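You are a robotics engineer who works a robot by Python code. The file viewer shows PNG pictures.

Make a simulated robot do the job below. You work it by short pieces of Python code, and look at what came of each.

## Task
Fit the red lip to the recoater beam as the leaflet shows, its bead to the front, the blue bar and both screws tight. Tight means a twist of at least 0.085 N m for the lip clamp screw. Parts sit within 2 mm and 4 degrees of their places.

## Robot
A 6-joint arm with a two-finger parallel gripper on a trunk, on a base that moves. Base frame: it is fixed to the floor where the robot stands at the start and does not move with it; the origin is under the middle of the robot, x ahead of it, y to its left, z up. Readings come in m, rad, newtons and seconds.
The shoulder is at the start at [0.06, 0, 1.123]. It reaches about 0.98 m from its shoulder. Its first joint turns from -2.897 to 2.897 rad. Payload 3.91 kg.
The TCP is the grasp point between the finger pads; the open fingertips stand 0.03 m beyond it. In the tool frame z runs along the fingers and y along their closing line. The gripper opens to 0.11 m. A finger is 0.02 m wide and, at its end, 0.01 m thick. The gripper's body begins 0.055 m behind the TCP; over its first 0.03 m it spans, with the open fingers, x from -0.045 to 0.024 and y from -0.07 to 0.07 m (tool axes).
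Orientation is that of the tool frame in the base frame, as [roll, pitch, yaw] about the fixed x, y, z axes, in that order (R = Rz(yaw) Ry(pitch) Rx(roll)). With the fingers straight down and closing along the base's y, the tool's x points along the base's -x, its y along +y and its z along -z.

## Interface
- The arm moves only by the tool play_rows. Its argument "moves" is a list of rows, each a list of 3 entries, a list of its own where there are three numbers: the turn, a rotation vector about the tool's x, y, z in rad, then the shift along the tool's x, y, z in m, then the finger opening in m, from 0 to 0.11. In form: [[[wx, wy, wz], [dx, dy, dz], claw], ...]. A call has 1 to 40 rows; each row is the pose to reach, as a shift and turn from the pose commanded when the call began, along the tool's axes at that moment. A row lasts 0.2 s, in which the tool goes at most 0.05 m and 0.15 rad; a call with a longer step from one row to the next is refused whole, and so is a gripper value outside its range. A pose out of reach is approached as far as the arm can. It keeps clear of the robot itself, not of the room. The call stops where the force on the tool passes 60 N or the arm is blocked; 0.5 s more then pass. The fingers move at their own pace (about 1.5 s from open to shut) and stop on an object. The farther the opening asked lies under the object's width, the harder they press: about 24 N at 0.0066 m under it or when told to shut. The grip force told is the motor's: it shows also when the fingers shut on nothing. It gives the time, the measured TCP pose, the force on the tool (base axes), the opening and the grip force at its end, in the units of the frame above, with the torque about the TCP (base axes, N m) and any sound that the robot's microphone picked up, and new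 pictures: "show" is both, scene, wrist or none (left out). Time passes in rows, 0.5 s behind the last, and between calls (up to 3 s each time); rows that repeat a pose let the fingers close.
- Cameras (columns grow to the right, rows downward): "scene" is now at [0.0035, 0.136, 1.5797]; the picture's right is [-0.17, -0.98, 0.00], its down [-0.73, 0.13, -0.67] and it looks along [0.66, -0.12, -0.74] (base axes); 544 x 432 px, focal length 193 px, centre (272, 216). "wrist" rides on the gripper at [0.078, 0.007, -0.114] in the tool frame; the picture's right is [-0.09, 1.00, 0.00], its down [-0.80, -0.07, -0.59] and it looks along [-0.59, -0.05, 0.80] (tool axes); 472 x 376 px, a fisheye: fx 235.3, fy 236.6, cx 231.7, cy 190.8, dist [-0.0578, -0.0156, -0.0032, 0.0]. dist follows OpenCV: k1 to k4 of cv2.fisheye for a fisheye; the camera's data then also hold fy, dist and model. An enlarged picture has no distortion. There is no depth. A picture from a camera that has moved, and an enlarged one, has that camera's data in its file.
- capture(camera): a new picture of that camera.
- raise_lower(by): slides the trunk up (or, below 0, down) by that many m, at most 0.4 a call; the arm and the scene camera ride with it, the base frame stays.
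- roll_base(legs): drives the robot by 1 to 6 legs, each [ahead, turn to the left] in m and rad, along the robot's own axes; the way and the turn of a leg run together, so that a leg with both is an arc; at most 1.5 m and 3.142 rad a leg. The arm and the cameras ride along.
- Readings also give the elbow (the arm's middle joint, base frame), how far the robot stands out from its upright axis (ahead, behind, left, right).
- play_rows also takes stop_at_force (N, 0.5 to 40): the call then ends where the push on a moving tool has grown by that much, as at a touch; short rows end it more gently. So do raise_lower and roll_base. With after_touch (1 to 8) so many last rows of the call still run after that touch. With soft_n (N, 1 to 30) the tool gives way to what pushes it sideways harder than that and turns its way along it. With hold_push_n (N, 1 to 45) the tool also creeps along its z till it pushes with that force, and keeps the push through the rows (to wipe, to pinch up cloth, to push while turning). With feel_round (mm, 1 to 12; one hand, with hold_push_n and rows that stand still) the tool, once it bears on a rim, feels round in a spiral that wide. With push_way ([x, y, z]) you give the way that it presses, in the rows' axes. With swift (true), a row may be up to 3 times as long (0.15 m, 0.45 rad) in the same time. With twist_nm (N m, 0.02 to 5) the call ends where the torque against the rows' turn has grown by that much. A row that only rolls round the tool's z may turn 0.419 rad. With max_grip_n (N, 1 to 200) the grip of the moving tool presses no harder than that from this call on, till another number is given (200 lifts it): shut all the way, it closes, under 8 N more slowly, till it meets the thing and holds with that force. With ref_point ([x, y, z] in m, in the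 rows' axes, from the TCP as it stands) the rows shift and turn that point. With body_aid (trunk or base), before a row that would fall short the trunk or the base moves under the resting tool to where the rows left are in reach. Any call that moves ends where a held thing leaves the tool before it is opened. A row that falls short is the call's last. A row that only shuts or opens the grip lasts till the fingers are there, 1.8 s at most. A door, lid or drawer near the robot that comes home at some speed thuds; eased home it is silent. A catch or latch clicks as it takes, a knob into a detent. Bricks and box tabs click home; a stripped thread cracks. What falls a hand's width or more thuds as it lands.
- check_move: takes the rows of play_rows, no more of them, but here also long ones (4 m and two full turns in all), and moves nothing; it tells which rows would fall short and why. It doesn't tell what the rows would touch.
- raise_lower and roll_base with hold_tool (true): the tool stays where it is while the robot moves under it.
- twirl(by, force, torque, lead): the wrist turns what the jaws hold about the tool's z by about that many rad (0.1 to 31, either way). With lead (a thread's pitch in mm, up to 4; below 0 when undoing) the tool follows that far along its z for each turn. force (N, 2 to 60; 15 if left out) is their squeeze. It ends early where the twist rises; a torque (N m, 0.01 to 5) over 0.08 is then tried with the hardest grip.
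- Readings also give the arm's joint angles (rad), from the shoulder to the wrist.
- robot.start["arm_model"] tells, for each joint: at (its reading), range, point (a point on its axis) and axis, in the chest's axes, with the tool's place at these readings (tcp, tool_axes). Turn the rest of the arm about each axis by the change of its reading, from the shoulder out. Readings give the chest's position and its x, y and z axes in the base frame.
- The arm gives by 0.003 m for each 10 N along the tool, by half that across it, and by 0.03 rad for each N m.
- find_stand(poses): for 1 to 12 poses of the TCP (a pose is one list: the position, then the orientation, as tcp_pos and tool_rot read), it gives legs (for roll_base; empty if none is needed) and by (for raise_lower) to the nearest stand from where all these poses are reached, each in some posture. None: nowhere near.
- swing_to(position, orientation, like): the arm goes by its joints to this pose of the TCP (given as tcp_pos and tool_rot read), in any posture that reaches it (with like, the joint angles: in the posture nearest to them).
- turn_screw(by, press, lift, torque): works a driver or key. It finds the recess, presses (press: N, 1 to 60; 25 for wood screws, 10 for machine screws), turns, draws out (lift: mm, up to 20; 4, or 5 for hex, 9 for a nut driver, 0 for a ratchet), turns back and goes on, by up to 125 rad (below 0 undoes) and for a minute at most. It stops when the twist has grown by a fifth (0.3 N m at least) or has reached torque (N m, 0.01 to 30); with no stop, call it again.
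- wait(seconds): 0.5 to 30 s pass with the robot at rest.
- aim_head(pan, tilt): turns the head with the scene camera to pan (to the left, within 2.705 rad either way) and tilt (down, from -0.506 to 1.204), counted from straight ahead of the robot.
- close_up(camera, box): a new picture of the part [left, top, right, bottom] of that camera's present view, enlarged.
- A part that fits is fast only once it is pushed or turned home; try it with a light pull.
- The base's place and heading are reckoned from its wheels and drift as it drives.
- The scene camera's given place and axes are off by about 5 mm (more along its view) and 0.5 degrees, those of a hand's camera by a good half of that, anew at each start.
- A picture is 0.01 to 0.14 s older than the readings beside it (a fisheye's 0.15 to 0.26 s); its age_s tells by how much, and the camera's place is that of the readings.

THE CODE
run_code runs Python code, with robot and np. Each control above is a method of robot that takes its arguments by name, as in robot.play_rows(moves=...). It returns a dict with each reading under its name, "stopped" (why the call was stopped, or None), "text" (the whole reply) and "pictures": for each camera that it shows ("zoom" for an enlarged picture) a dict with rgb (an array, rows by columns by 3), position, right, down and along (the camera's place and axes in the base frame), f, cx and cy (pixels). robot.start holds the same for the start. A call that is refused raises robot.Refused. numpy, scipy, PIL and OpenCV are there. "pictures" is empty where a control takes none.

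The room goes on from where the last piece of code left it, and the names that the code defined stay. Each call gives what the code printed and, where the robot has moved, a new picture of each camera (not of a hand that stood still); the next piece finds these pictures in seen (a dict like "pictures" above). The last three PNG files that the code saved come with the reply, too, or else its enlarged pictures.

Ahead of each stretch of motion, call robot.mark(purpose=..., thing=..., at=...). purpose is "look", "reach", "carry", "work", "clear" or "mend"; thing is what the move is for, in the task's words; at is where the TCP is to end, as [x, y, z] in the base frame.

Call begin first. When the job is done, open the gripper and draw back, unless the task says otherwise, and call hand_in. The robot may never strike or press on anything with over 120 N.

Request:
begin()

```text
The code runs in /workdir/runs/start0.
t: 0.0
tcp_pos: [0.405, -0.1311, 1.1276]
tool_rot: [-3.142, 0.0, 3.14]
ft_force: [0.0, -0.4, 0.7]
moment: [-0.05, 0.02, 0.0]
gripper_width: 0.11
grip_force: 0.0
joint angles: [0.365, 0.023, 0.0, 2.18, 0.0, 0.939, -0.363]
elbow: [0.1017, -0.0176, 1.5216]
trunk travel left (down, up): [-0.548, 0.062]
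robot x, y, heading: [0.0013, -0.0023, -0.0]
stands out: [0.459, 0.26, 0.263, 0.263]
chest position: [-0.0, -0.0007, 1.123]
chest axes: [[1.0, 0.0, -0.0001], [0.0, 1.0, 0.0], [0.0001, 0.0, 1.0]]
head pan, tilt: [-0.173, 0.84]
at 0 s; pictures: scene, wrist
```

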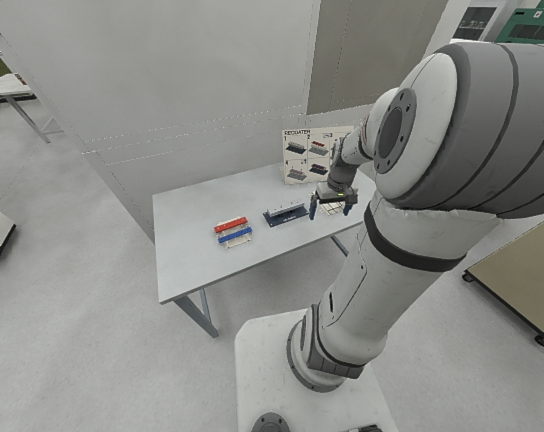

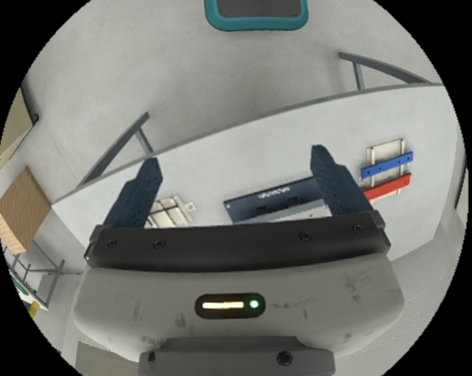

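```python
print(robot.start.keys())
print(robot.start['text'])
print(robot.start['arm_model'])
from PIL import Image
def zoom(cam, box, name=None):
    r = robot.close_up(camera=cam, box=box)
    p = r['pictures']['zoom']
    if name: Image.fromarray(p['rgb']).save(name)
    return p
z1=zoom('scene',[275,120,365,192],'a.png')
z2=zoom('scene',[250,185,322,242],'b.png')
z3=zoom('scene',[200,202,272,259],'c.png')
print({k:v for k,v in z1.items() if k!='rgb'}, z1['rgb'].shape)
```

```text
dict_keys(['stopped', 'text', 't', 'tcp_pos', 'tool_rot', 'ft_force', 'moment', 'gripper_width', 'grip_force', 'joint angles', 'elbow', 'trunk travel left (down, up)', 'robot x, y, heading', 'stands out', 'chest position', 'chest axes', 'head pan, tilt', 'pictures', 'arm_model'])
t: 0.0
tcp_pos: [0.405, -0.1311, 1.1276]
tool_rot: [-3.142, 0.0, 3.14]
ft_force: [0.0, -0.4, 0.7]
moment: [-0.05, 0.02, 0.0]
gripper_width: 0.11
grip_force: 0.0
joint angles: [0.365, 0.023, 0.0, 2.18, 0.0, 0.939, -0.363]
elbow: [0.1017, -0.0176, 1.5216]
trunk travel left (down, up): [-0.548, 0.062]
robot x, y, heading: [0.0013, -0.0023, -0.0]
stands out: [0.459, 0.26, 0.263, 0.263]
chest position: [-0.0, -0.0007, 1.123]
chest axes: [[1.0, 0.0, -0.0001], [0.0, 1.0, 0.0], [0.0001, 0.0, 1.0]]
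head pan, tilt: [-0.173, 0.84]
{'at': [0.36477, 0.02269, 0.0, 2.17992, -0.0007, 0.93864, -0.3639], 'range': [[-2.86234, 2.86234], [-1.46608, 2.05949], [0.0, 0.0], [0.03491, 2.56563], [-2.86234, 2.86234], [-2.00713, 2.00713], [-3.00197, 3.00197]], 'point': [[0.0599, 0.0, -0.1598], [0.0599, 0.0, 0.0002], [0.0625, -0.001, 0.1201], [0.1037, -0.0167, 0.3992], [0.2138, -0.0588, 0.3598], [0.4035, -0.1312, 0.2112], [0.4035, -0.1312, 0.1412]], 'axis': [[0.0001, 0.0, -1.0], [0.3567, 0.9342, 0.0], [0.0, 0.0, 0.0], [0.3567, 0.9342, 0.0], [0.754, -0.2878, -0.5905], [0.3563, 0.9344, -0.0005], [0.0003, -0.0006, -1.0]], 'slides': [False, False, False, False, False, False, False], 'tcp': [0.4036, -0.1313, 0.0062], 'tool_axes': [[-1.0, 0.0005, -0.0003], [0.0005, 1.0, -0.0006], [0.0003, -0.0006, -1.0]]}
{'position': array([0.0035, 0.136 , 1.5797]), 'right': array([-0.1727, -0.985 ,  0.    ]), 'down': array([-0.7332,  0.1285, -0.6678]), 'along': array([ 0.6577, -0.1153, -0.7444]), 'f': 1158.2, 'cx': -16.0, 'cy': 576.0, 'age_s': 0.035} (432, 544, 3)
at 0 s; pictures: a.png, b.png, c.png
```

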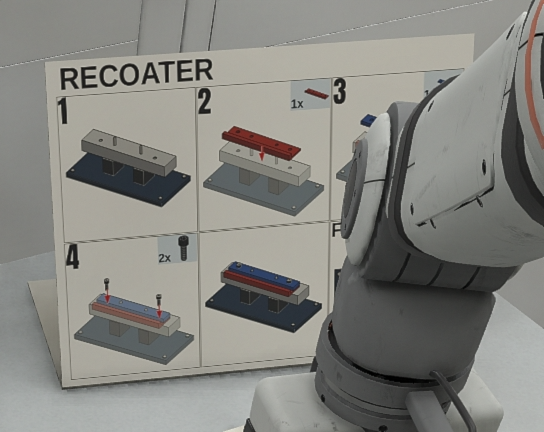

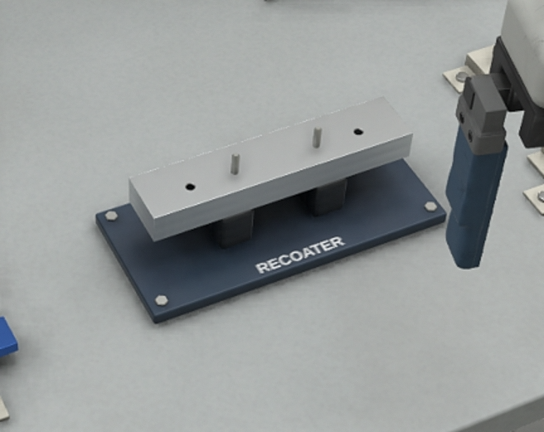

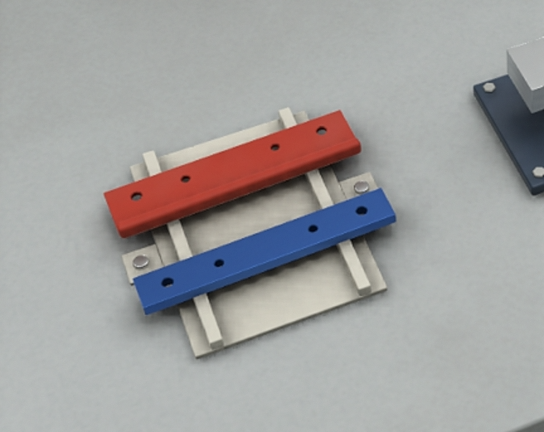

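```python
z4=zoom('scene',[305,175,377,232],'a.png')
z5=zoom('wrist',[130,170,230,250],'b.png')
z6=zoom('wrist',[340,125,440,205],'c.png')
print({k:v for k,v in z5.items() if k!='rgb'}, z5['rgb'].shape)
print({k:v for k,v in robot.start['pictures']['wrist'].items() if k!='rgb'})
```

```text
{'position': array([ 0.3259, -0.1241,  1.2429]), 'right': array([ 8.890e-02,  9.961e-01, -2.000e-04]), 'down': array([ 0.8004, -0.0713,  0.5952]), 'along': array([ 0.5928, -0.053 , -0.8036]), 'f': 996.0, 'cx': 479.2, 'cy': 144.7, 'age_s': 0.191} (472, 472, 3)
{'position': array([ 0.3259, -0.1241,  1.2429]), 'right': array([ 8.890e-02,  9.961e-01, -2.000e-04]), 'down': array([ 0.8004, -0.0713,  0.5952]), 'along': array([ 0.5928, -0.053 , -0.8036]), 'f': 235.3, 'cx': 231.7, 'cy': 190.8, 'fy': 236.6, 'dist': array([-0.0578, -0.0156, -0.0032,  0.    ]), 'model': 'fisheye', 'age_s': 0.191}
at 0 s; pictures: a.png, b.png, c.png
```

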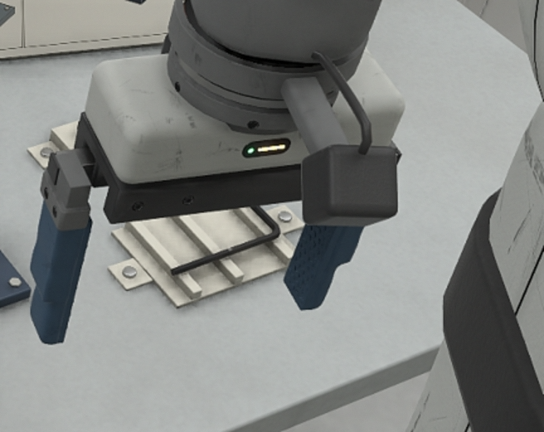

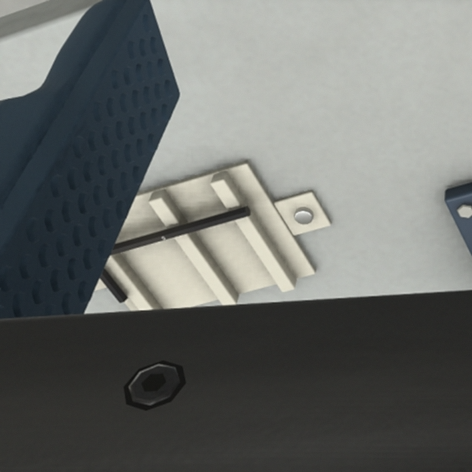

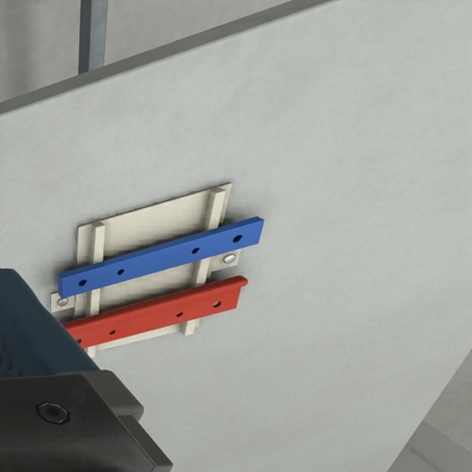

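```python
import cv2
from scipy.spatial.transform import Rotation as Rot
np.set_printoptions(precision=4, suppress=True)
def ray(p,u,v):
    if p.get('model')=='fisheye':
        K=np.array([[p['f'],0,p['cx']],[0,p['fy'],p['cy']],[0,0,1]])
        x,y=cv2.fisheye.undistortPoints(np.array([[[u,v]]],float),K,np.array(p['dist'],float))[0,0]
    else:
        x=(u-p['cx'])/p['f']; y=(v-p['cy'])/p.get('fy',p['f'])
    d=np.array(p['along'])+x*np.array(p['right'])+y*np.array(p['down'])
    return np.array(p['position'],float), d/np.linalg.norm(d)
def tri(*obs):
    A=np.zeros((3,3));b=np.zeros(3);rs=[]
    for p,u,v in obs:
        o,d=ray(p,u,v);M=np.eye(3)-np.outer(d,d);A+=M;b+=M@o;rs.append((o,M))
    X=np.linalg.solve(A,b)
    return X,[round(float(np.linalg.norm(M@(X-o))),4) for o,M in rs]
def onz(p,u,v,z):
    o,d=ray(p,u,v);return o+d*(z-o[2])/d[2]
def proj(p,X):
    d=np.array(X)-p['position'];c=np.array([d@p['right'],d@p['down'],d@p['along']])
    if p.get('model')=='fisheye':
        K=np.array([[p['f'],0,p['cx']],[0,p['fy'],p['cy']],[0,0,1]])
        return cv2.fisheye.distortPoints(np.array([[c[:2]/c[2]]]),K,np.array(p['dist'],float))[0,0]
    return np.array([p['cx']+p['f']*c[0]/c[2],p['cy']+p.get('fy',p['f'])*c[1]/c[2]])
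for s,w in [((167,283),(237,239)),((219,263),(196,251)),((313,229),(121,272)),((361,211),(82,283)),((136,196),(217,304)),((186,179),(179,314)),((275,147),(112,332)),((141,261),(229,258)),((361,186),(63,302))]:
    print(tri((z3,*s),(z6,*w)))
print(tri((z4,130,271),(z5,304,215)))
print(tri((z4,174,271),(z5,248,211)))
za=zoom('scene',[280,135,316,163],'a.png')
zb=zoom('scene',[305,132,341,160],'b.png')
zc=zoom('scene',[283,155,333,187],'c.png')
```

```text
(array([0.5422, 0.2717, 0.8643]), [0.0055, 0.0055])
(array([0.5508, 0.2405, 0.8653]), [0.0054, 0.0054])
(array([0.5676, 0.183 , 0.8642]), [0.0055, 0.0055])
(array([0.578 , 0.1526, 0.8622]), [0.0054, 0.0054])
(array([0.6147, 0.2908, 0.8616]), [0.0052, 0.0052])
(array([0.6238, 0.2597, 0.8611]), [0.0055, 0.0055])
(array([0.6414, 0.2024, 0.8606]), [0.0055, 0.0055])
(array([0.5712, 0.2898, 0.8501]), [0.0047, 0.0047])
(array([0.6087, 0.1509, 0.8487]), [0.0051, 0.0051])
(array([ 0.657 , -0.2482,  0.8371]), [0.0051, 0.0051])
(array([ 0.6477, -0.2758,  0.8417]), [0.0053, 0.0053])
at 0 s; pictures: a.png, b.png, c.png
```

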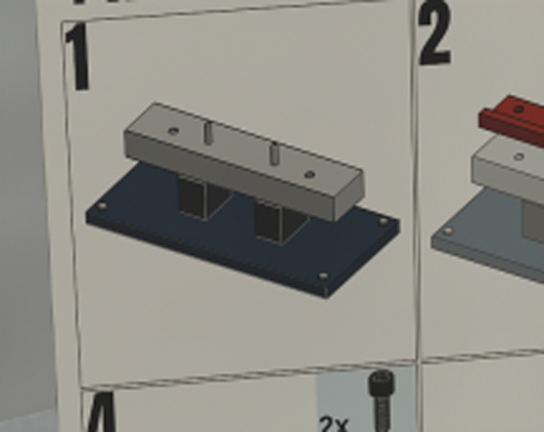

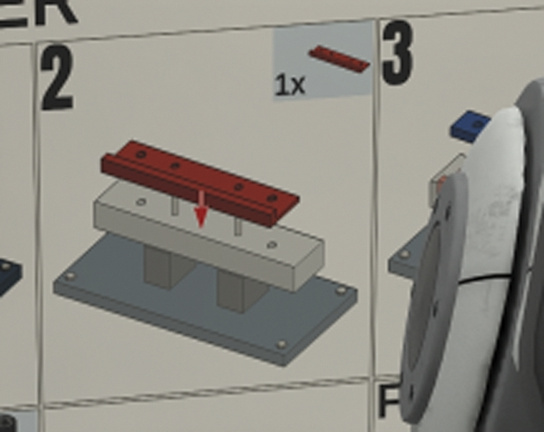

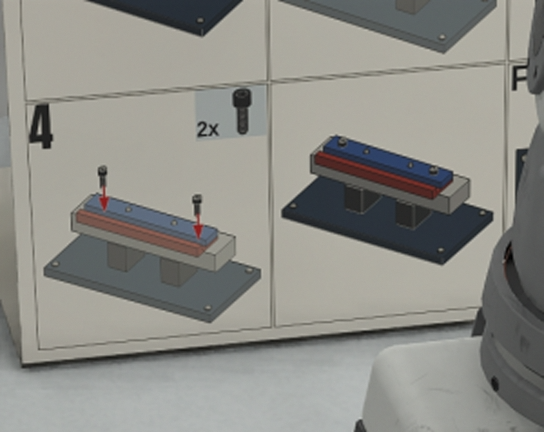

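```python
zt=0.84
print('holder tab',onz(z4,46,152,zt))
print('key rack tabs',onz(z4,130,271,zt),onz(z4,285,216,zt))
for q in [(97,217),(156,317),(446,215),(111,215),(162,300),(431,206)]:
    print('plate',onz(z2,*q,zt+0.008))
for q in [(190,187),(236,173),(317,147),(358,132)]:
    print('beam',onz(z2,*q,zt+0.05))
S=robot.start['pictures']['scene']
for q in [(153,195),(160,302),(360,225)]:
    print('table',onz(S,*q,zt))
def Rdown(yaw): return Rot.from_euler('xyz',[np.pi,0,np.pi+yaw])
th=np.radians(16.7)
poses=[list(p)+list(Rdown(th).as_euler('xyz')) for p in [(0.632,0.231,0.87),(0.56,0.21,0.87),(0.66,-0.06,0.92),(0.78,-0.29,0.88),(0.78,-0.29,0.97),(0.67,-0.33,0.87)]]
print(robot.find_stand(poses=poses)['text'])
```

```text
holder tab [ 0.7768 -0.2259  0.84  ]
key rack tabs [ 0.6477 -0.2458  0.84  ] [ 0.6807 -0.3751  0.84  ]
plate [0.6743 0.0663 0.848 ]
plate [0.5814 0.0413 0.848 ]
plate [ 0.635  -0.1685  0.848 ]
plate [0.6744 0.0566 0.848 ]
plate [0.5946 0.0351 0.848 ]
plate [ 0.6448 -0.1609  0.848 ]
beam [0.6517 0.0066 0.89  ]
beam [ 0.659  -0.0257  0.89  ]
beam [ 0.6735 -0.0843  0.89  ]
beam [ 0.6827 -0.1151  0.89  ]
table [0.9328 0.6624 0.84  ]
table [0.3096 0.5006 0.84  ]
table [ 0.5231 -0.3966  0.84  ]
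legs: [[0.0, -0.464], [0.1677, 0.0], [0.0, 0.464]]
by: 0.0
at 0 s; pictures: scene, wrist
```

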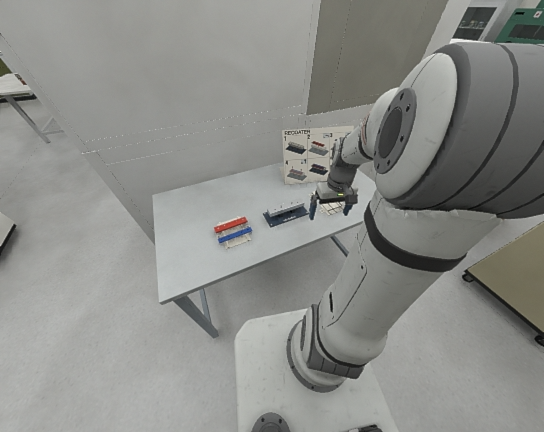

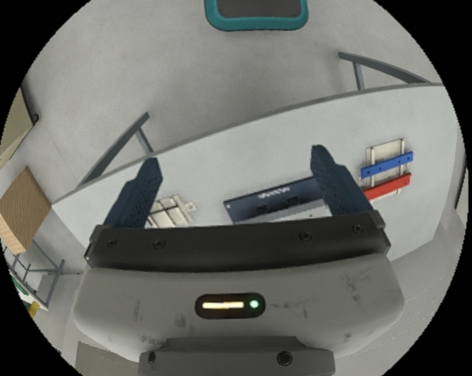

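```python
for q in [(236,335),(250,320),(300,310),(237,425),(395,425)]:
    print('platform',onz(S,*q,0.963),onz(S,*q,0.90))
W0=robot.start['pictures']['wrist']
for q in [(208,22),(255,30),(305,22)]:
    print('base',onz(W0,*q,0.25),onz(W0,*q,0.4))
for q in [(55,202),(160,152),(250,122),(340,95),(440,85)]:
    print('edge',onz(W0,*q,0.84))
for dx in [0.06,0.08,0.1,0.12]:
    poses=[[p[0]-dx,p[1],p[2]]+list(Rdown(np.radians(p[3])).as_euler('xyz')) for p in [(0.632,0.231,0.88,-76),(0.56,0.21,0.88,-76),(0.66,-0.06,0.92,-76),(0.78,-0.29,0.89,14),(0.78,-0.29,0.97,14),(0.67,-0.33,0.87,-76)]]
    print(dx,robot.find_stand(poses=poses)['text'])
zoom('scene',[200,290,400,432],'a.png');
zoom('scene',[208,208,256,246],'b.png');
zoom('wrist',[385,160,425,200],'c.png');
```

```text
platform [0.1304 0.2148 0.963 ] [0.1433 0.2228 0.9   ]
platform [0.1612 0.173  0.963 ] [0.1773 0.1768 0.9   ]
platform [0.1624 0.0232 0.963 ] [0.1786 0.0117 0.9   ]
platform [-0.0406  0.2211  0.963 ] [-0.0451  0.2298  0.9   ]
platform [-0.1    -0.1178  0.963 ] [-0.1106 -0.1437  0.9   ]
base [ 0.2117 -0.2099  0.25  ] [ 0.229 -0.197  0.4  ]
base [ 0.2669 -0.0246  0.25  ] [ 0.2758 -0.0396  0.4   ]
base [0.2185 0.192  0.25  ] [0.2347 0.1442 0.4   ]
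edge [ 0.6175 -0.6776  0.84  ]
edge [ 0.5156 -0.284   0.84  ]
edge [ 0.4728 -0.1041  0.84  ]
edge [0.4208 0.0702 0.84  ]
edge [0.3379 0.4078 0.84  ]
0.06 legs: [[0.0, -0.785], [0.1061, 0.0], [0.0, 0.785]]
by: 0.0
0.08 legs: [[0.0, -0.785], [0.1061, 0.0], [0.0, 0.785]]
by: 0.0
0.1 legs: [[0.075, 0.0]]
by: 0.0
0.12 legs: [[0.075, 0.0]]
by: 0.0
at 0 s; pictures: scene, wrist, a.png, b.png, c.png
```

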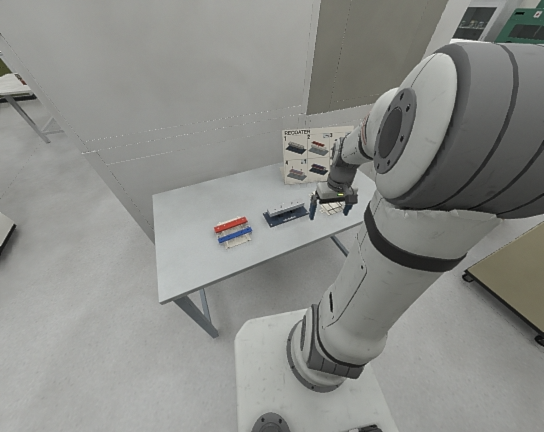

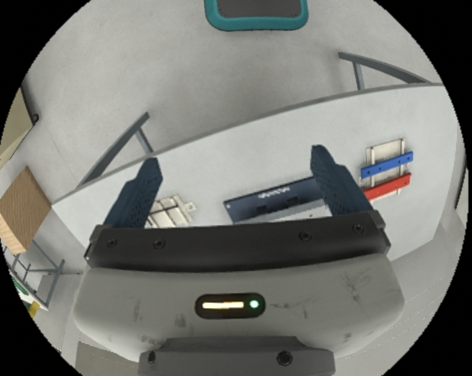

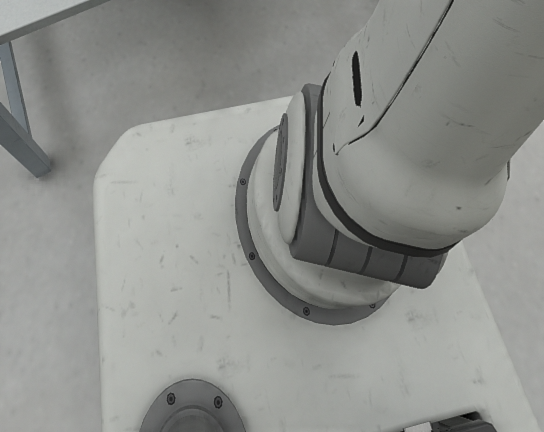

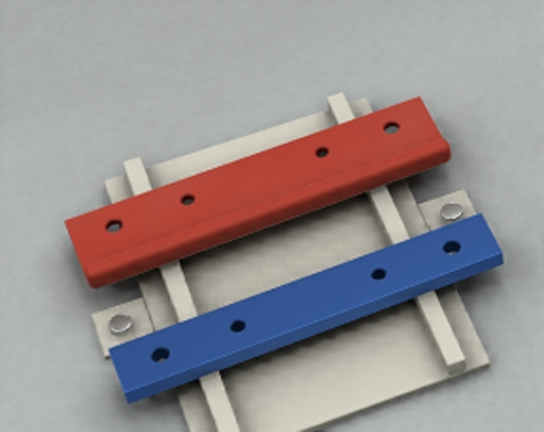

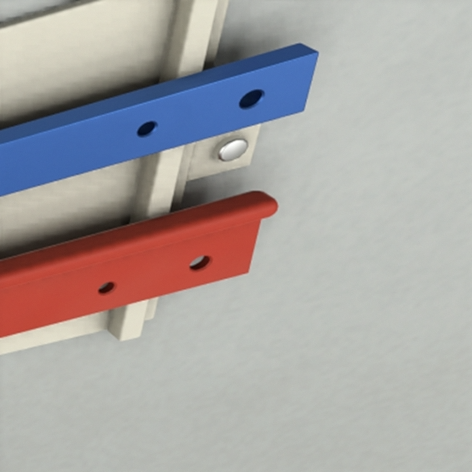

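```python
AM=robot.start['arm_model']
from scipy.optimize import least_squares
def fk(q):
    R=np.eye(3);t=np.zeros(3)
    for i in range(7):
        a=np.array(AM['axis'][i]);
        if np.linalg.norm(a)<.5: continue
        a=a/np.linalg.norm(a);p=np.array(AM['point'][i])
        Ri=Rot.from_rotvec(a*(q[i]-AM['at'][i])).as_matrix()
        t=t+R@(p-Ri@p);R=R@Ri
    return R@np.array(AM['tcp'])+t, R@np.array(AM['tool_axes']).T
idx=[0,1,3,4,5,6]
def ik(p,R,chest,q0=None):
    q0=np.array(AM['at'] if q0 is None else q0,float)
    lo=np.array([AM['range'][i][0] for i in idx]);hi=np.array([AM['range'][i][1] for i in idx])
    def f(x):
        q=np.zeros(7);q[idx]=x;pp,RR=fk(q)
        return np.r_[pp+chest-p,0.3*Rot.from_matrix(RR@R.as_matrix().T).as_rotvec()]
    s=least_squares(f,np.clip(q0[idx],lo+1e-4,hi-1e-4),bounds=(lo,hi))
    q=np.zeros(7);q[idx]=s.x
    return q,np.linalg.norm(s.fun)
for dx in [0,0.1,0.14]:
    print(dx)
    for p in [(0.632,0.231,0.88,-76),(0.56,0.21,0.88,-76),(0.66,-0.06,0.92,-76),(0.79,-0.29,0.89,14),(0.79,-0.29,0.97,-76),(0.67,-0.33,0.87,-76)]:
        print(p,*ik(np.array(p[:3]),Rdown(np.radians(p[3])),np.array([dx,0,1.123])))
print(onz(S,215,335,0.0),onz(S,180,299,0.8),onz(W0,340,55,0.05))
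```

```text
0
(0.632, 0.231, 0.88, -76) [-0.3838  0.9218  0.      1.4874 -0.0001  0.7326  1.7102] 6.666783979401185e-11
(0.56, 0.21, 0.88, -76) [-0.3976  0.7938  0.      1.7803 -0.0001  0.5676  1.724 ] 5.69956126990016e-16
(0.66, -0.06, 0.92, -76) [ 0.0996  0.8271  0.      1.551  -0.0001  0.7636  1.2269] 4.1169029476988665e-10
(0.79, -0.29, 0.89, 14) [ 0.3782  1.5127  0.      0.1961 -0.0001  1.4137 -0.6225] 0.010233359495098543
(0.79, -0.29, 0.97, -76) [ 0.3781  1.4104  0.      0.1962 -0.0001  1.514   0.9484] 0.011259309541148997
(0.67, -0.33, 0.87, -76) [ 0.4958  1.1104  0.      1.1048 -0.0002  0.9265  0.8307] 3.2882238942691418e-12
0.1
(0.632, 0.231, 0.88, -76) [-0.4551  0.7683  0.      1.8405 -0.0001  0.5329  1.7815] 5.665054991546668e-09
(0.56, 0.21, 0.88, -76) [-0.4834  0.6687  0.      2.087  -0.0001  0.386   1.8098] 7.019313096026684e-13
(0.66, -0.06, 0.92, -76) [ 0.1194  0.6553  0.      1.9215 -0.0002  0.565   1.2072] 1.141356485800747e-11
(0.79, -0.29, 0.89, 14) [ 0.4314  1.0785  0.      1.1115 -0.0001  0.9518 -0.6757] 1.218717905857686e-12
(0.79, -0.29, 0.97, -76) [ 0.4313  0.9672  0.      1.1033 -0.0001  1.0713  0.8952] 1.1907251971612944e-13
(0.67, -0.33, 0.87, -76) [ 0.5742  0.9216  0.      1.5247 -0.0002  0.6955  0.7524] 7.820064941497776e-12
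0.14
(0.632, 0.231, 0.88, -76) [-0.4909  0.7179  0.      1.9627 -0.0001  0.4611  1.8174] 4.689028152644784e-14
(0.56, 0.21, 0.88, -76) [-0.528   0.6277  0.      2.1964 -0.0001  0.3176  1.8544] 1.5454352476225092e-11
(0.66, -0.06, 0.92, -76) [ 0.1296  0.5956  0.      2.0533 -0.0002  0.4929  1.1969] 4.9962480594940466e-12
(0.79, -0.29, 0.89, 14) [ 0.4569  0.9891  0.      1.3044 -0.0002  0.8482 -0.7012] 1.5339832023635802e-09
(0.79, -0.29, 0.97, -76) [ 0.4568  0.8711  0.      1.2972 -0.0001  0.9735  0.8697] 1.623801962069429e-10
(0.67, -0.33, 0.87, -76) [ 0.612   0.8638  0.      1.658  -0.0002  0.6199  0.7145] 4.096508397227327e-12
[0.3541 0.4842 0.    ] [0.3245 0.4455 0.8   ] [0.3691 0.4486 0.05  ]
at 0 s; pictures: none, as the robot has not moved
```

```python
robot.mark(purpose='reach',thing='red lip',at=[0.515,-0.131,1.128])
r=robot.roll_base(legs=[[0.11,0.0]])
print(r['text'])
last=r
```

```text
t: 1.4
tcp_pos: [0.5098, -0.1315, 1.1282]
tool_rot: [-3.142, 0.002, 3.14]
ft_force: [-0.4, -0.3, 0.8]
moment: [0.01, -0.02, 0.01]
gripper_width: 0.11
grip_force: 0.1
joint angles: [0.365, 0.023, 0.0, 2.18, -0.002, 0.939, -0.363]
elbow: [0.211, -0.0141, 1.5237]
trunk travel left (down, up): [-0.548, 0.062]
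robot x, y, heading: [0.1061, -0.0002, 0.001]
stands out: [0.458, 0.26, 0.263, 0.263]
chest position: [0.1077, 0.0009, 1.123]
chest axes: [[1.0, 0.0002, 0.001], [-0.0002, 1.0, 0.0], [-0.001, 0.0, 1.0]]
head pan, tilt: [-0.173, 0.84]
at 1 s; pictures: scene, wrist
```

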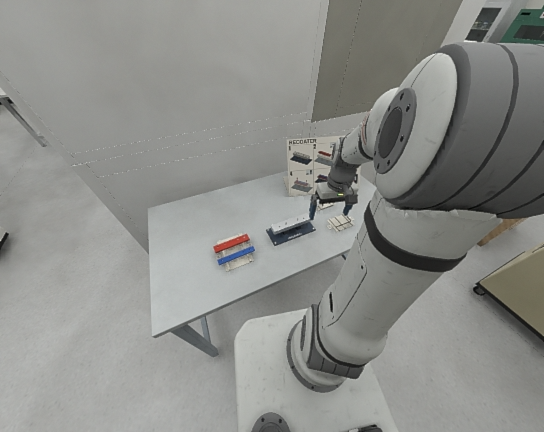

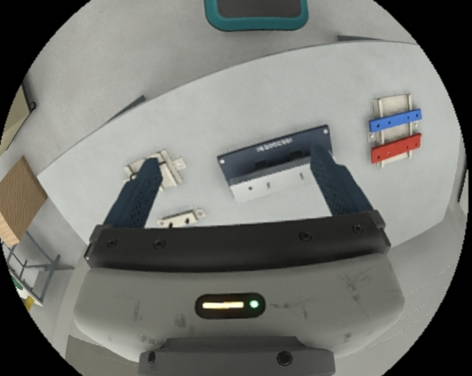

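```python
V={}
def pose_of(r): return np.array(r['tcp_pos'],float),Rot.from_euler('xyz',r['tool_rot'])
def snap(key,cam,box,name=None):
    p=zoom(cam,[int(round(b)) for b in box],name); p=dict(p); p['tcp'],p['R']=pose_of(last); p['cam']=cam; V[key]=p; return p
snap('s1_rack','scene',[204,228,264,276])
snap('s1_beam','scene',[260,206,320,254])
snap('s1_key','scene',[315,200,363,238])
snap('w1_beam','wrist',[222,130,322,210])
snap('w1_rack','wrist',[360,95,432,170])
snap('w1_scr','wrist',[155,195,210,240])
def mont(keys,name,cols=None):
    ims=[V[k]['rgb'] if isinstance(k,str) else k for k in keys]
    H=max(i.shape[0] for i in ims)
    out=np.concatenate([np.pad(i,((0,H-i.shape[0]),(0,0),(0,0))) for i in ims],1)
    Image.fromarray(out).save(name)
mont(['s1_rack','w1_rack'],'a.png');mont(['s1_beam','w1_beam'],'b.png');mont(['s1_key','w1_scr'],'c.png')
```

```text
at 1 s; pictures: a.png, b.png, c.png
```

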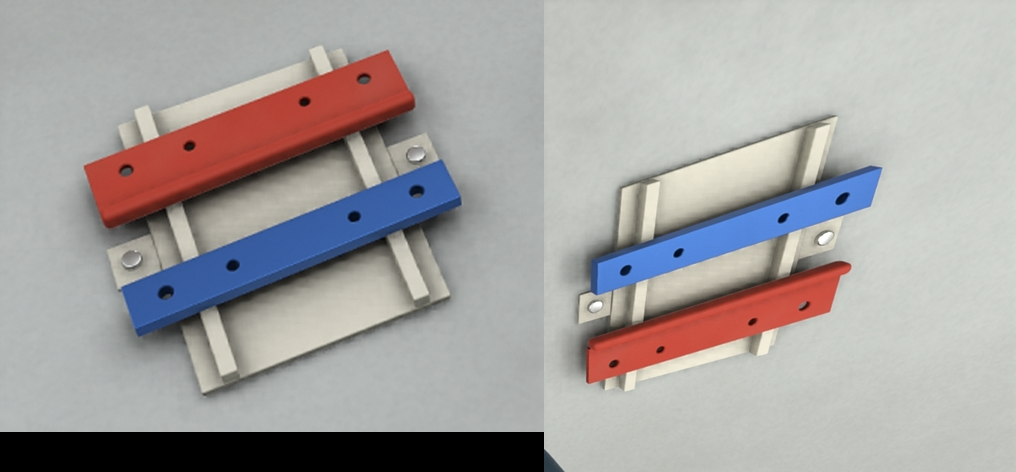

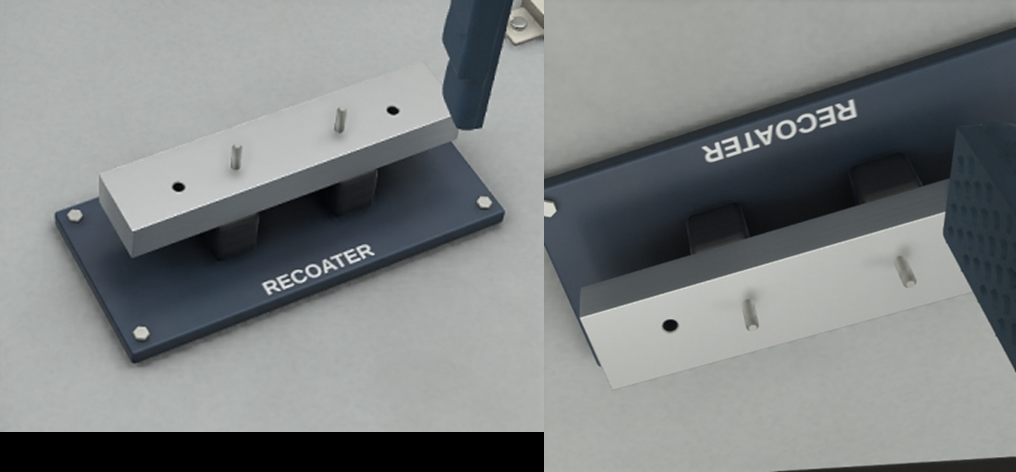

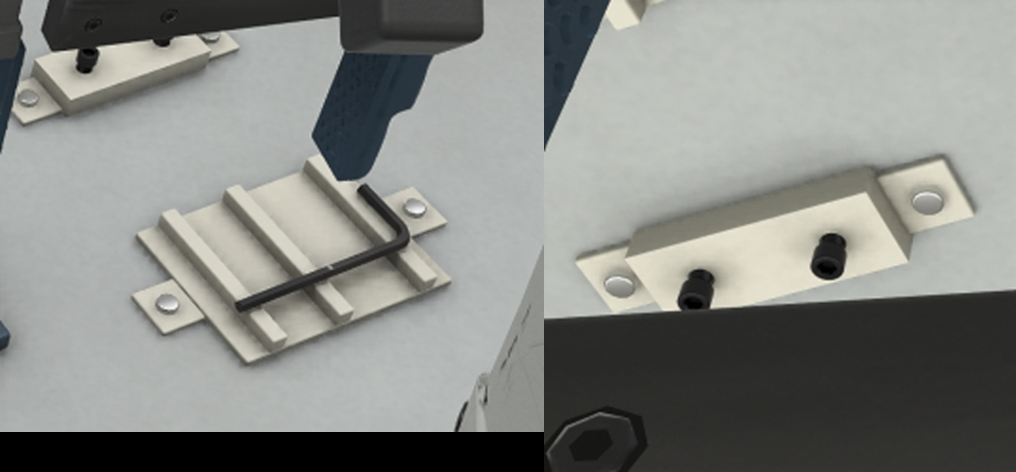

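```python
for s,w in [((126,170),(804-544,306)),((189,146),(752-544,322)),((304,102),(660-544,349)),((364,78),(614-544,363))]:
    print(tri((V['s1_rack'],*s),(V['w1_rack'],*w)))
cmd={'p':pose_of(last)[0],'R':pose_of(last)[1],'w':0.11}
from scipy.spatial.transform import Slerp
def rows_abs(poses):
    rows=[]
    for p,R,w in poses:
        rows.append([[float(x) for x in (cmd['R'].inv()*R).as_rotvec()],[float(x) for x in cmd['R'].inv().apply(np.array(p)-cmd['p'])],float(w)])
    return rows
def brief(r):
    print('t',r['t'],'pos',r['tcp_pos'],'rot',r['tool_rot'],'F',r['ft_force'],'M',r['moment'],'w',r['gripper_width'],'g',r['grip_force'],'stopped',r['stopped'])
def play(poses,verbose=False,**kw):
    global last
    r=robot.play_rows(moves=rows_abs(poses),**kw); last=r
    if r['stopped'] or any(k in kw for k in('hold_push_n','soft_n')):
        cmd['p'],cmd['R']=pose_of(r); cmd['w']=poses[-1][2]
    else:
        cmd['p'],cmd['R'],cmd['w']=np.array(poses[-1][0],float),poses[-1][1],poses[-1][2]
    if verbose or r['stopped'] or 'sound' in r['text']: print(r['text'])
    else: brief(r)
    return r
def path(pts,R=None,w=None,step=0.035,astep=0.11,nmin=2,rfrac=(0,1),wfrac=(0,0.7)):
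    # smooth Bezier through control points pts (last is the goal), eased in time
    P=[cmd['p']]+[np.array(p,float) for p in pts]
    R=cmd['R'] if R is None else R; w=cmd['w'] if w is None else w
    ts=np.linspace(0,1,400)
    def bez(t):
        Q=list(P)
        while len(Q)>1: Q=[a*(1-t)+b*t for a,b in zip(Q[:-1],Q[1:])]
        return Q[0]
    C=np.array([bez(t) for t in ts]); s=np.r_[0,np.cumsum(np.linalg.norm(np.diff(C,axis=0),axis=1))]
    L=s[-1]; A=(cmd['R'].inv()*R).magnitude()/(rfrac[1]-rfrac[0])
    n=int(max(nmin,np.ceil(1.3*L/step),np.ceil(1.3*A/astep)))
    u=np.arange(1,n+1)/n; u=0.4*u+0.6*(3*u**2-2*u**3)
    sl=Slerp([0,1],Rot.concatenate([cmd['R'],R])); out=[]
    for x in u:
        x=min(x,1.0)
        p=np.array([np.interp(x*L,s,C[:,k]) for k in range(3)]) if L>1e-7 else C[-1]
        out.append((p,sl(np.clip((x-rfrac[0])/(rfrac[1]-rfrac[0]),0,1)),w if x>=wfrac[0] else cmd['w']))
    return out
yl=np.radians(17-90)
robot.mark(purpose='reach',thing='red lip',at=[0.625,0.228,0.99])
play(path([(0.60,0.17,1.09),(0.625,0.228,0.99)],Rdown(yl),0.055),verbose=True)
```

```text
(array([0.6135, 0.291 , 0.8616]), [0.0047, 0.0047])
(array([0.6232, 0.2608, 0.8606]), [0.0049, 0.0049])
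(array([0.6405, 0.2035, 0.8595]), [0.0047, 0.0047])
(array([0.6494, 0.1724, 0.8602]), [0.0045, 0.0045])
t: 5.1
tcp_pos: [0.6255, 0.2277, 0.9896]
tool_rot: [-3.137, -0.001, 1.87]
ft_force: [0.0, -0.1, 0.4]
moment: [0.02, -0.01, 0.04]
gripper_width: 0.0553
grip_force: 0.0
joint angles: [-0.461, 0.543, 0.0, 1.871, 0.002, 0.733, 1.731]
elbow: [0.3841, 0.1022, 1.4471]
joints allow a turn about the tool's z of: [1.222, -4.712]
trunk travel left (down, up): [-0.548, 0.062]
robot x, y, heading: [0.1057, -0.0002, 0.001]
stands out: [0.58, 0.26, 0.329, 0.263]
chest position: [0.1088, -0.0003, 1.1227]
chest axes: [[1.0, 0.0002, 0.0], [-0.0002, 1.0, 0.0001], [0.0, -0.0001, 1.0]]
head pan, tilt: [-0.173, 0.84]
at 5 s; pictures: scene, wrist
```

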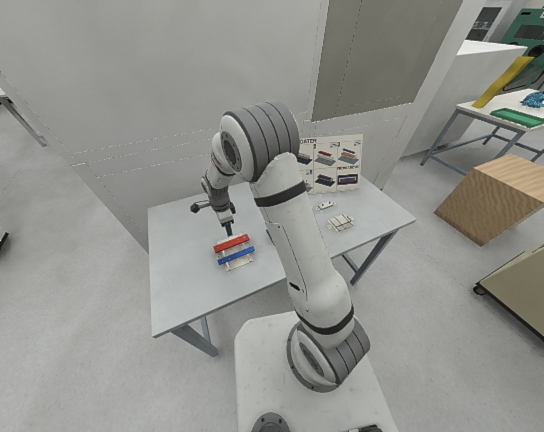

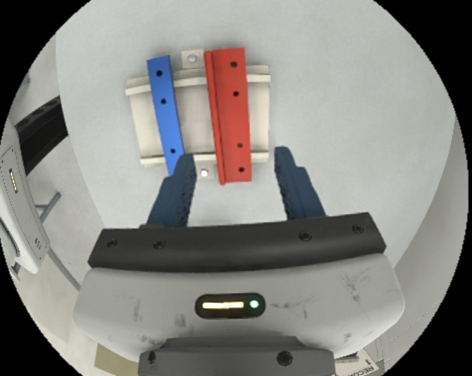

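```python
snap('s2_l1','scene',[328,134,368,166]);snap('s2_l2','scene',[328,162,368,194])
snap('s2_key','scene',[308,195,362,238])
snap('w2_rack','wrist',[130,40,290,200])
snap('w2_a','wrist',[185,40,255,110])
snap('w2_b','wrist',[190,125,260,195])
mont(['s2_l1','s2_l2'],'a.png');mont(['s2_key','w2_rack'],'b.png');mont(['w2_a','w2_b'],'c.png')
```

```text
at 5 s; pictures: a.png, b.png, c.png
```

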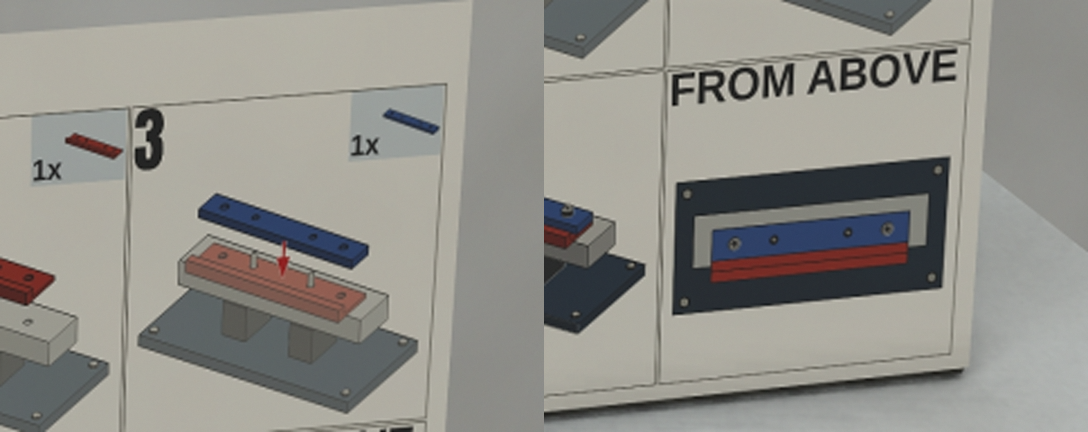

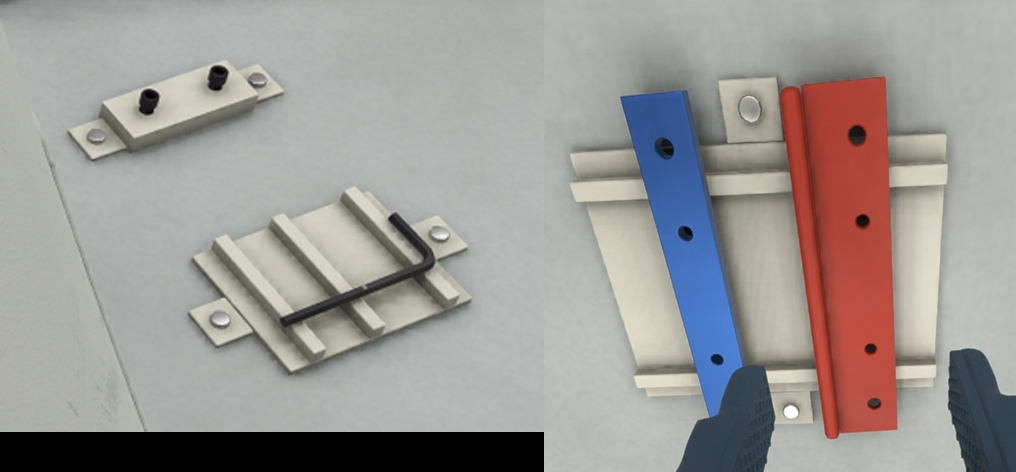

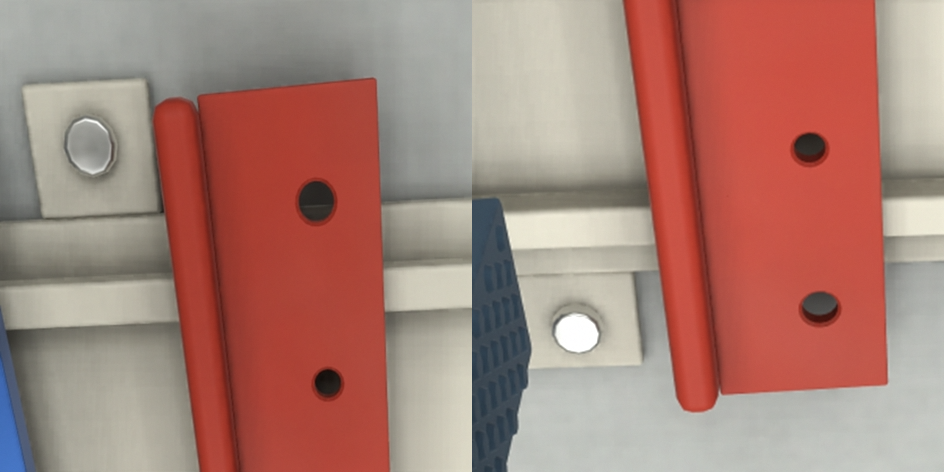

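```python
def camR(p): 
    M=np.array([p['right'],p['down'],p['along']],float).T
    U,_,Vt=np.linalg.svd(M); return U@Vt
# camera in tool frame from the start
Rt0=np.array(AM['tool_axes']).T; U,_,Vt=np.linalg.svd(Rt0); Rt0=U@Vt
pt0=np.array(AM['tcp'])+np.array([0,0,1.123])
Rtc=Rt0.T@camR(W0); ptc=Rt0.T@(W0['position']-pt0); print(Rtc,ptc)
def tool_from_cam(p):
    R=camR(p)@Rtc.T; return np.array(p['position'])-R@ptc,Rot.from_matrix(R)
for k in ['w1_rack','w2_rack','w2_a','w2_b']:
    t,R=tool_from_cam(V[k]);print(k,t,R.as_euler('xyz'),V[k]['tcp'],V[k]['R'].as_euler('xyz'))
print(cmd['p'],cmd['R'].as_euler('xyz'))
for k in ['s1_rack','s2_key']: print(V[k]['position'],V[k]['along'])
from scipy.ndimage import map_coordinates,gaussian_filter
def ell(p,u,v,rmax,thr=None,rmin=1,draw=None,frac=0.5):
    # outer rim of a blob, searching inward from the surrounding colour
    im=p['rgb'].astype(float);pts=[]
    for it in range(2):
        pts=[]
        for a in np.linspace(0,2*np.pi,48,endpoint=False):
            rs=np.arange(rmax,rmin,-0.25);xs=u+rs*np.cos(a);ys=v+rs*np.sin(a)
            c=np.stack([map_coordinates(im[:,:,k],[ys,xs],order=1) for k in range(3)],1)
            d=np.linalg.norm(c-c[:6].mean(0),axis=1)
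            j=np.argmax(d>(thr or 25))
            if d[j]<=(thr or 25): continue
            m=d[j:j+10].max(); j2=np.argmax(d>max(m*frac,12))
            pts.append((xs[j2],ys[j2]))
        pts=np.array(pts,np.float32); e=cv2.fitEllipse(pts); u,v=e[0]
    return e
OBS=[]
def add(view,name,u,v,r=None,s=0.5,**kw):
    global OBS
    if r:
        e=ell(V[view],u,v,r,**kw); print(view,name,(u,v),np.round(e[0],1),np.round(e[1],1)); u,v=e[0]
    OBS=[o for o in OBS if o[:2]!=(view,name)]+[(view,name,u,v,s)]
for n,q in zip(['L0','L1','L2','L3','B0','B1','B2','B3'],[(126,170),(189,146),(304,102),(364,78),(166,292),(233,265),(354,216),(417,191)]): add('s1_rack',n,*q,r=11)
for n,q in zip(['L0','L1','L2','L3','B0','B1','B2','B3'],[(804,306),(752,322),(660,349),(614,363),(842,199),(783,218),(678,253),(625,271)]): add('w1_rack',n,q[0]-544,q[1],r=10)
for n,q in zip(['L0','L1','L2','L3','B0','B1','B2'],[(857,135),(862,221),(870,349),(874,403),(664,148),(685,233),(717,359)]): add('w2_rack',n,q[0]-544,q[1],r=14)
for k,n,q in [('w2_a','L0',(316,201)),('w2_a','L1',(328,383)),('w2_b','L2',(809-472,149)),('w2_b','L3',(820-472,308))]:
    e=ell(V[k],*q,32,thr=20); print(k,n,e, proj(V['w2_rack'],onz(V[k],*e[0],0.86)))
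```

```text
[[-0.0884 -0.8006 -0.5926]
 [ 0.9961 -0.0713 -0.0523]
 [-0.0004 -0.5949  0.8038]] [ 0.0777  0.0071 -0.1137]
w1_rack [ 0.5108 -0.1313  1.1296] [-3.1394  0.0007  3.1402] [ 0.5098 -0.1315  1.1282] [3.1412 0.002  3.14  ]
w2_rack [0.6269 0.2275 0.9909] [-3.1367 -0.0003  1.8713] [0.6255 0.2277 0.9896] [-3.137 -0.001  1.87 ]
w2_a [0.6269 0.2275 0.9909] [-3.1367 -0.0003  1.8713] [0.6255 0.2277 0.9896] [-3.137 -0.001  1.87 ]
w2_b [0.6269 0.2275 0.9909] [-3.1367 -0.0003  1.8713] [0.6255 0.2277 0.9896] [-3.137 -0.001  1.87 ]
[0.625 0.228 0.99 ] [-3.1416  0.      1.8675]
[0.11   0.1359 1.5797] [ 0.6585 -0.1152 -0.7437]
[0.1111 0.1357 1.5797] [ 0.6578 -0.1151 -0.7443]
s1_rack L0 (126, 170) [125.7 170. ] [11.9 14.5]
s1_rack L1 (189, 146) [189.  145.3] [ 9.3 12. ]
s1_rack L2 (304, 102) [304.1 101.2] [ 8.9 11.4]
s1_rack L3 (364, 78) [363.4  78.4] [10.7 14. ]
s1_rack B0 (166, 292) [165.5 292.1] [13.3 16.3]
s1_rack B1 (233, 265) [232.4 265. ] [10.7 13.2]
s1_rack B2 (354, 216) [353.8 216.1] [10.2 12.6]
s1_rack B3 (417, 191) [416.3 191.1] [12.6 14.9]
w1_rack L0 (260, 306) [259.8 305.4] [ 6.9 13.2]
w1_rack L1 (208, 322) [208.3 321.3] [ 5.3 10.1]
w1_rack L2 (116, 349) [116.  349.3] [5.3 8.8]
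w1_rack L3 (70, 363) [ 69.5 363.3] [ 6.4 10.4]
w1_rack B0 (298, 199) [297.7 198.3] [ 7.8 16.5]
w1_rack B1 (239, 218) [238.7 217.8] [ 6.4 13.2]
w1_rack B2 (134, 253) [134.  252.5] [ 6.4 11.6]
w1_rack B3 (81, 271) [ 81.2 270. ] [ 7.8 13. ]
w2_rack L0 (313, 135) [312.7 135.2] [18.1 21.2]
w2_rack L1 (318, 221) [318.3 221.3] [13.7 14.4]
w2_rack L2 (326, 349) [326.3 348.6] [10.5 11.9]
w2_rack L3 (330, 403) [329.8 403.2] [11.1 13.4]
w2_rack B0 (120, 148) [119.9 147.9] [17.2 23.1]
w2_rack B1 (141, 233) [141.1 233.2] [12.8 16.5]
w2_rack B2 (173, 359) [172.7 359. ] [ 9.9 12.9]
w2_a L0 ((315.9246826171875, 201.6060791015625), (41.766021728515625, 48.63388442993164), 1.513179898262024) [313.0226 135.1148]
w2_a L1 ((327.5462341308594, 384.11968994140625), (32.26354217529297, 33.99715805053711), 13.924904823303223) [318.5335 221.4755]
w2_b L2 ((337.3796691894531, 149.337646484375), (34.56682586669922, 38.8409423828125), 83.68412780761719) [326.8128 349.1354]
w2_b L3 ((347.48858642578125, 308.93359375), (35.78034973144531, 42.58575439453125), 86.52452850341797) [330.2891 403.9002]
at 5 s; pictures: none, as the robot has not moved
```

```python
for n,q in [('T0',(132,259)),('T1',(416,154))]: add('s1_rack',n,*q,s=1.2)
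for n,q in [('T0',(825-544,238)),('T1',(595-544,306))]: add('w1_rack',n,*q,s=1.2)
for n,q in [('T0',(749.5-544,109)),('T1',(791-544,411.5))]: add('w2_rack',n,*q,s=1.2)
add('s1_beam','H3',392,110,r=11);add('s1_beam','H0',178,187,r=11);add('w1_beam','H3',670-544,325,r=13)
add('s1_beam','P1',236.5,147,s=1);add('s1_beam','P2',341,110,s=1)
add('w1_beam','P1',910.5-544,284,s=1);add('w1_beam','P2',753-544,327,s=1)
add('s2_key','U0',96,136,s=1);add('s2_key','U1',258,80,s=1);add('w1_scr','U0',928-544,202,s=1.5);add('w1_scr','U1',620-544,286,s=1.5)
add('s2_key','S0',150,96,s=1.2);add('s2_key','S1',219.5,72,s=1.2);add('w1_scr','S0',828-544,268,s=1.5);add('w1_scr','S1',694-544,304,s=2)
CAL={'wrist':np.zeros(6),'scene':np.zeros(6)};PV={};PTS={}
def corr(p,c=None,pv=None):
    c=CAL[p['cam']] if c is None else c
    R0=camR(p);R=R0@Rot.from_rotvec(c[3:]).as_matrix();pos=np.array(p['position'])+R0@c[:3]
    if pv is not None:
        R=Rot.from_rotvec(pv[3:]).as_matrix()@R;pos=pos+pv[:3]
    q=dict(p);q.update(position=pos,right=R[:,0],down=R[:,1],along=R[:,2]);return q
def C(k): return corr(V[k],None,PV.get(k.split('_')[0]))
EXTRA=[]
def ba(sp=0.0003,sr=0.001,quiet=False):
    names=sorted({o[1] for o in OBS if len({x[0].split('_')[0] for x in OBS if x[1]==o[1]})>1})
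    obs=[o for o in OBS if o[1] in names]; st=sorted({o[0].split('_')[0] for o in obs})
    X0=[tri(*[(V[o[0]],o[2],o[3]) for o in obs if o[1]==n])[0] for n in names]
    x0=np.r_[CAL['wrist'],CAL['scene'],np.zeros(6*len(st)),np.ravel(X0)]
    def un(x): return {'wrist':x[:6],'scene':x[6:12]},{s:x[12+6*i:18+6*i] for i,s in enumerate(st)},dict(zip(names,x[12+6*len(st):].reshape(-1,3)))
    def f(x):
        c,pv,P=un(x);cams={k:corr(V[k],c[V[k]['cam']],pv[k.split('_')[0]]) for k in {o[0] for o in obs}}
        res=[(proj(cams[o[0]],P[o[1]])-np.array(o[2:4]))/o[4] for o in obs]
        res+=[c['wrist'][:3]/0.003,c['wrist'][3:]/0.005,c['scene'][:3]/0.006,c['scene'][3:]/0.009]
        for s in st: res+=[pv[s][:3]/sp,pv[s][3:]/sr]
        for e in EXTRA: res.append(np.atleast_1d(e(c,P)))
        return np.concatenate(res)
    s=least_squares(f,x0,x_scale=0.001,loss='soft_l1',f_scale=2);c,pv,P=un(s.x)
    sd=np.sqrt(np.diag(np.linalg.inv(s.jac.T@s.jac)));cs,_,Ps=un(sd)
    CAL.update(c);PV.update(pv);PTS.update(P)
    print('cost',s.cost,'n',len(obs));print('wrist',c['wrist'],cs['wrist']);print('scene',c['scene'])
    if not quiet:
        for k in st: print(k,pv[k])
        for n in names: print(n,P[n],Ps[n])
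    for i,o in enumerate(obs):
        if np.abs(s.fun[2*i:2*i+2]).max()>2: print('res',o[:2],s.fun[2*i:2*i+2])
EXTRA.append(lambda c,P:np.array([P['L0'][2]-P['L3'][2],P['L0'][2]-P['L1'][2],P['L0'][2]-P['L2'][2],P['B0'][2]-P['B3'][2],P['B0'][2]-P['B1'][2],P['B0'][2]-P['B2'][2],P['T0'][2]-P['T1'][2],P['U0'][2]-P['T1'][2],P['U0'][2]-P['U1'][2],P['P1'][2]-P['P2'][2]])/0.0003)
ba()
snap('w2_f','wrist',[150,130,310,230],'a.png')
```

```text
s1_beam H3 (392, 110) [392.4 110.1] [ 8.2 12.2]
s1_beam H0 (178, 187) [178.1 186.6] [ 9.4 12.4]
w1_beam H3 (126, 325) [125.8 325.4] [12.6 15.5]
cost 3.50105387874516 n 43
wrist [-0.0018 -0.0014 -0.0002  0.0008 -0.0051 -0.0014] [0.0017 0.0025 0.0024 0.0035 0.0027 0.0033]
scene [ 0.0013 -0.0031 -0.0008  0.0066  0.0048 -0.0028]
s1 [-0.     -0.     -0.      0.      0.0004 -0.0002]
s2 [ 0.      0.      0.     -0.0001 -0.0004  0.0002]
w1 [ 0.     -0.     -0.0001 -0.0002  0.0001  0.    ]
w2 [-0.      0.      0.     -0.0001 -0.     -0.0001]
B0 [0.5404 0.2633 0.8697] [0.0018 0.0019 0.0034]
B1 [0.5493 0.2327 0.8698] [0.0017 0.0017 0.0034]
B2 [0.5659 0.1754 0.8697] [0.0015 0.0015 0.0034]
B3 [0.5747 0.1449 0.8697] [0.0015 0.0014 0.0034]
H3 [ 0.6734 -0.1169  0.9115] [0.0018 0.0008 0.0037]
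L0 [0.6135 0.2829 0.8656] [0.0016 0.0018 0.0035]
L1 [0.6226 0.2524 0.8657] [0.0015 0.0017 0.0035]
L2 [0.6397 0.1952 0.8656] [0.0013 0.0014 0.0035]
L3 [0.6488 0.1648 0.8656] [0.0012 0.0013 0.0035]
P1 [ 0.6506 -0.0279  0.9269] [0.0015 0.0009 0.0035]
P2 [ 0.6654 -0.0856  0.9269] [0.0016 0.0009 0.0035]
S0 [ 0.7828 -0.2595  0.873 ] [0.0049 0.0022 0.0059]
S1 [ 0.7936 -0.3021  0.8734] [0.0074 0.004  0.008 ]
T0 [0.5698 0.2817 0.855 ] [0.0017 0.0019 0.0035]
T1 [0.6059 0.1432 0.855 ] [0.0014 0.0013 0.0035]
U0 [ 0.7758 -0.2309  0.855 ] [0.0019 0.001  0.0035]
U1 [ 0.802  -0.3317  0.855 ] [0.0022 0.0013 0.0035]
at 5 s; pictures: a.png
```

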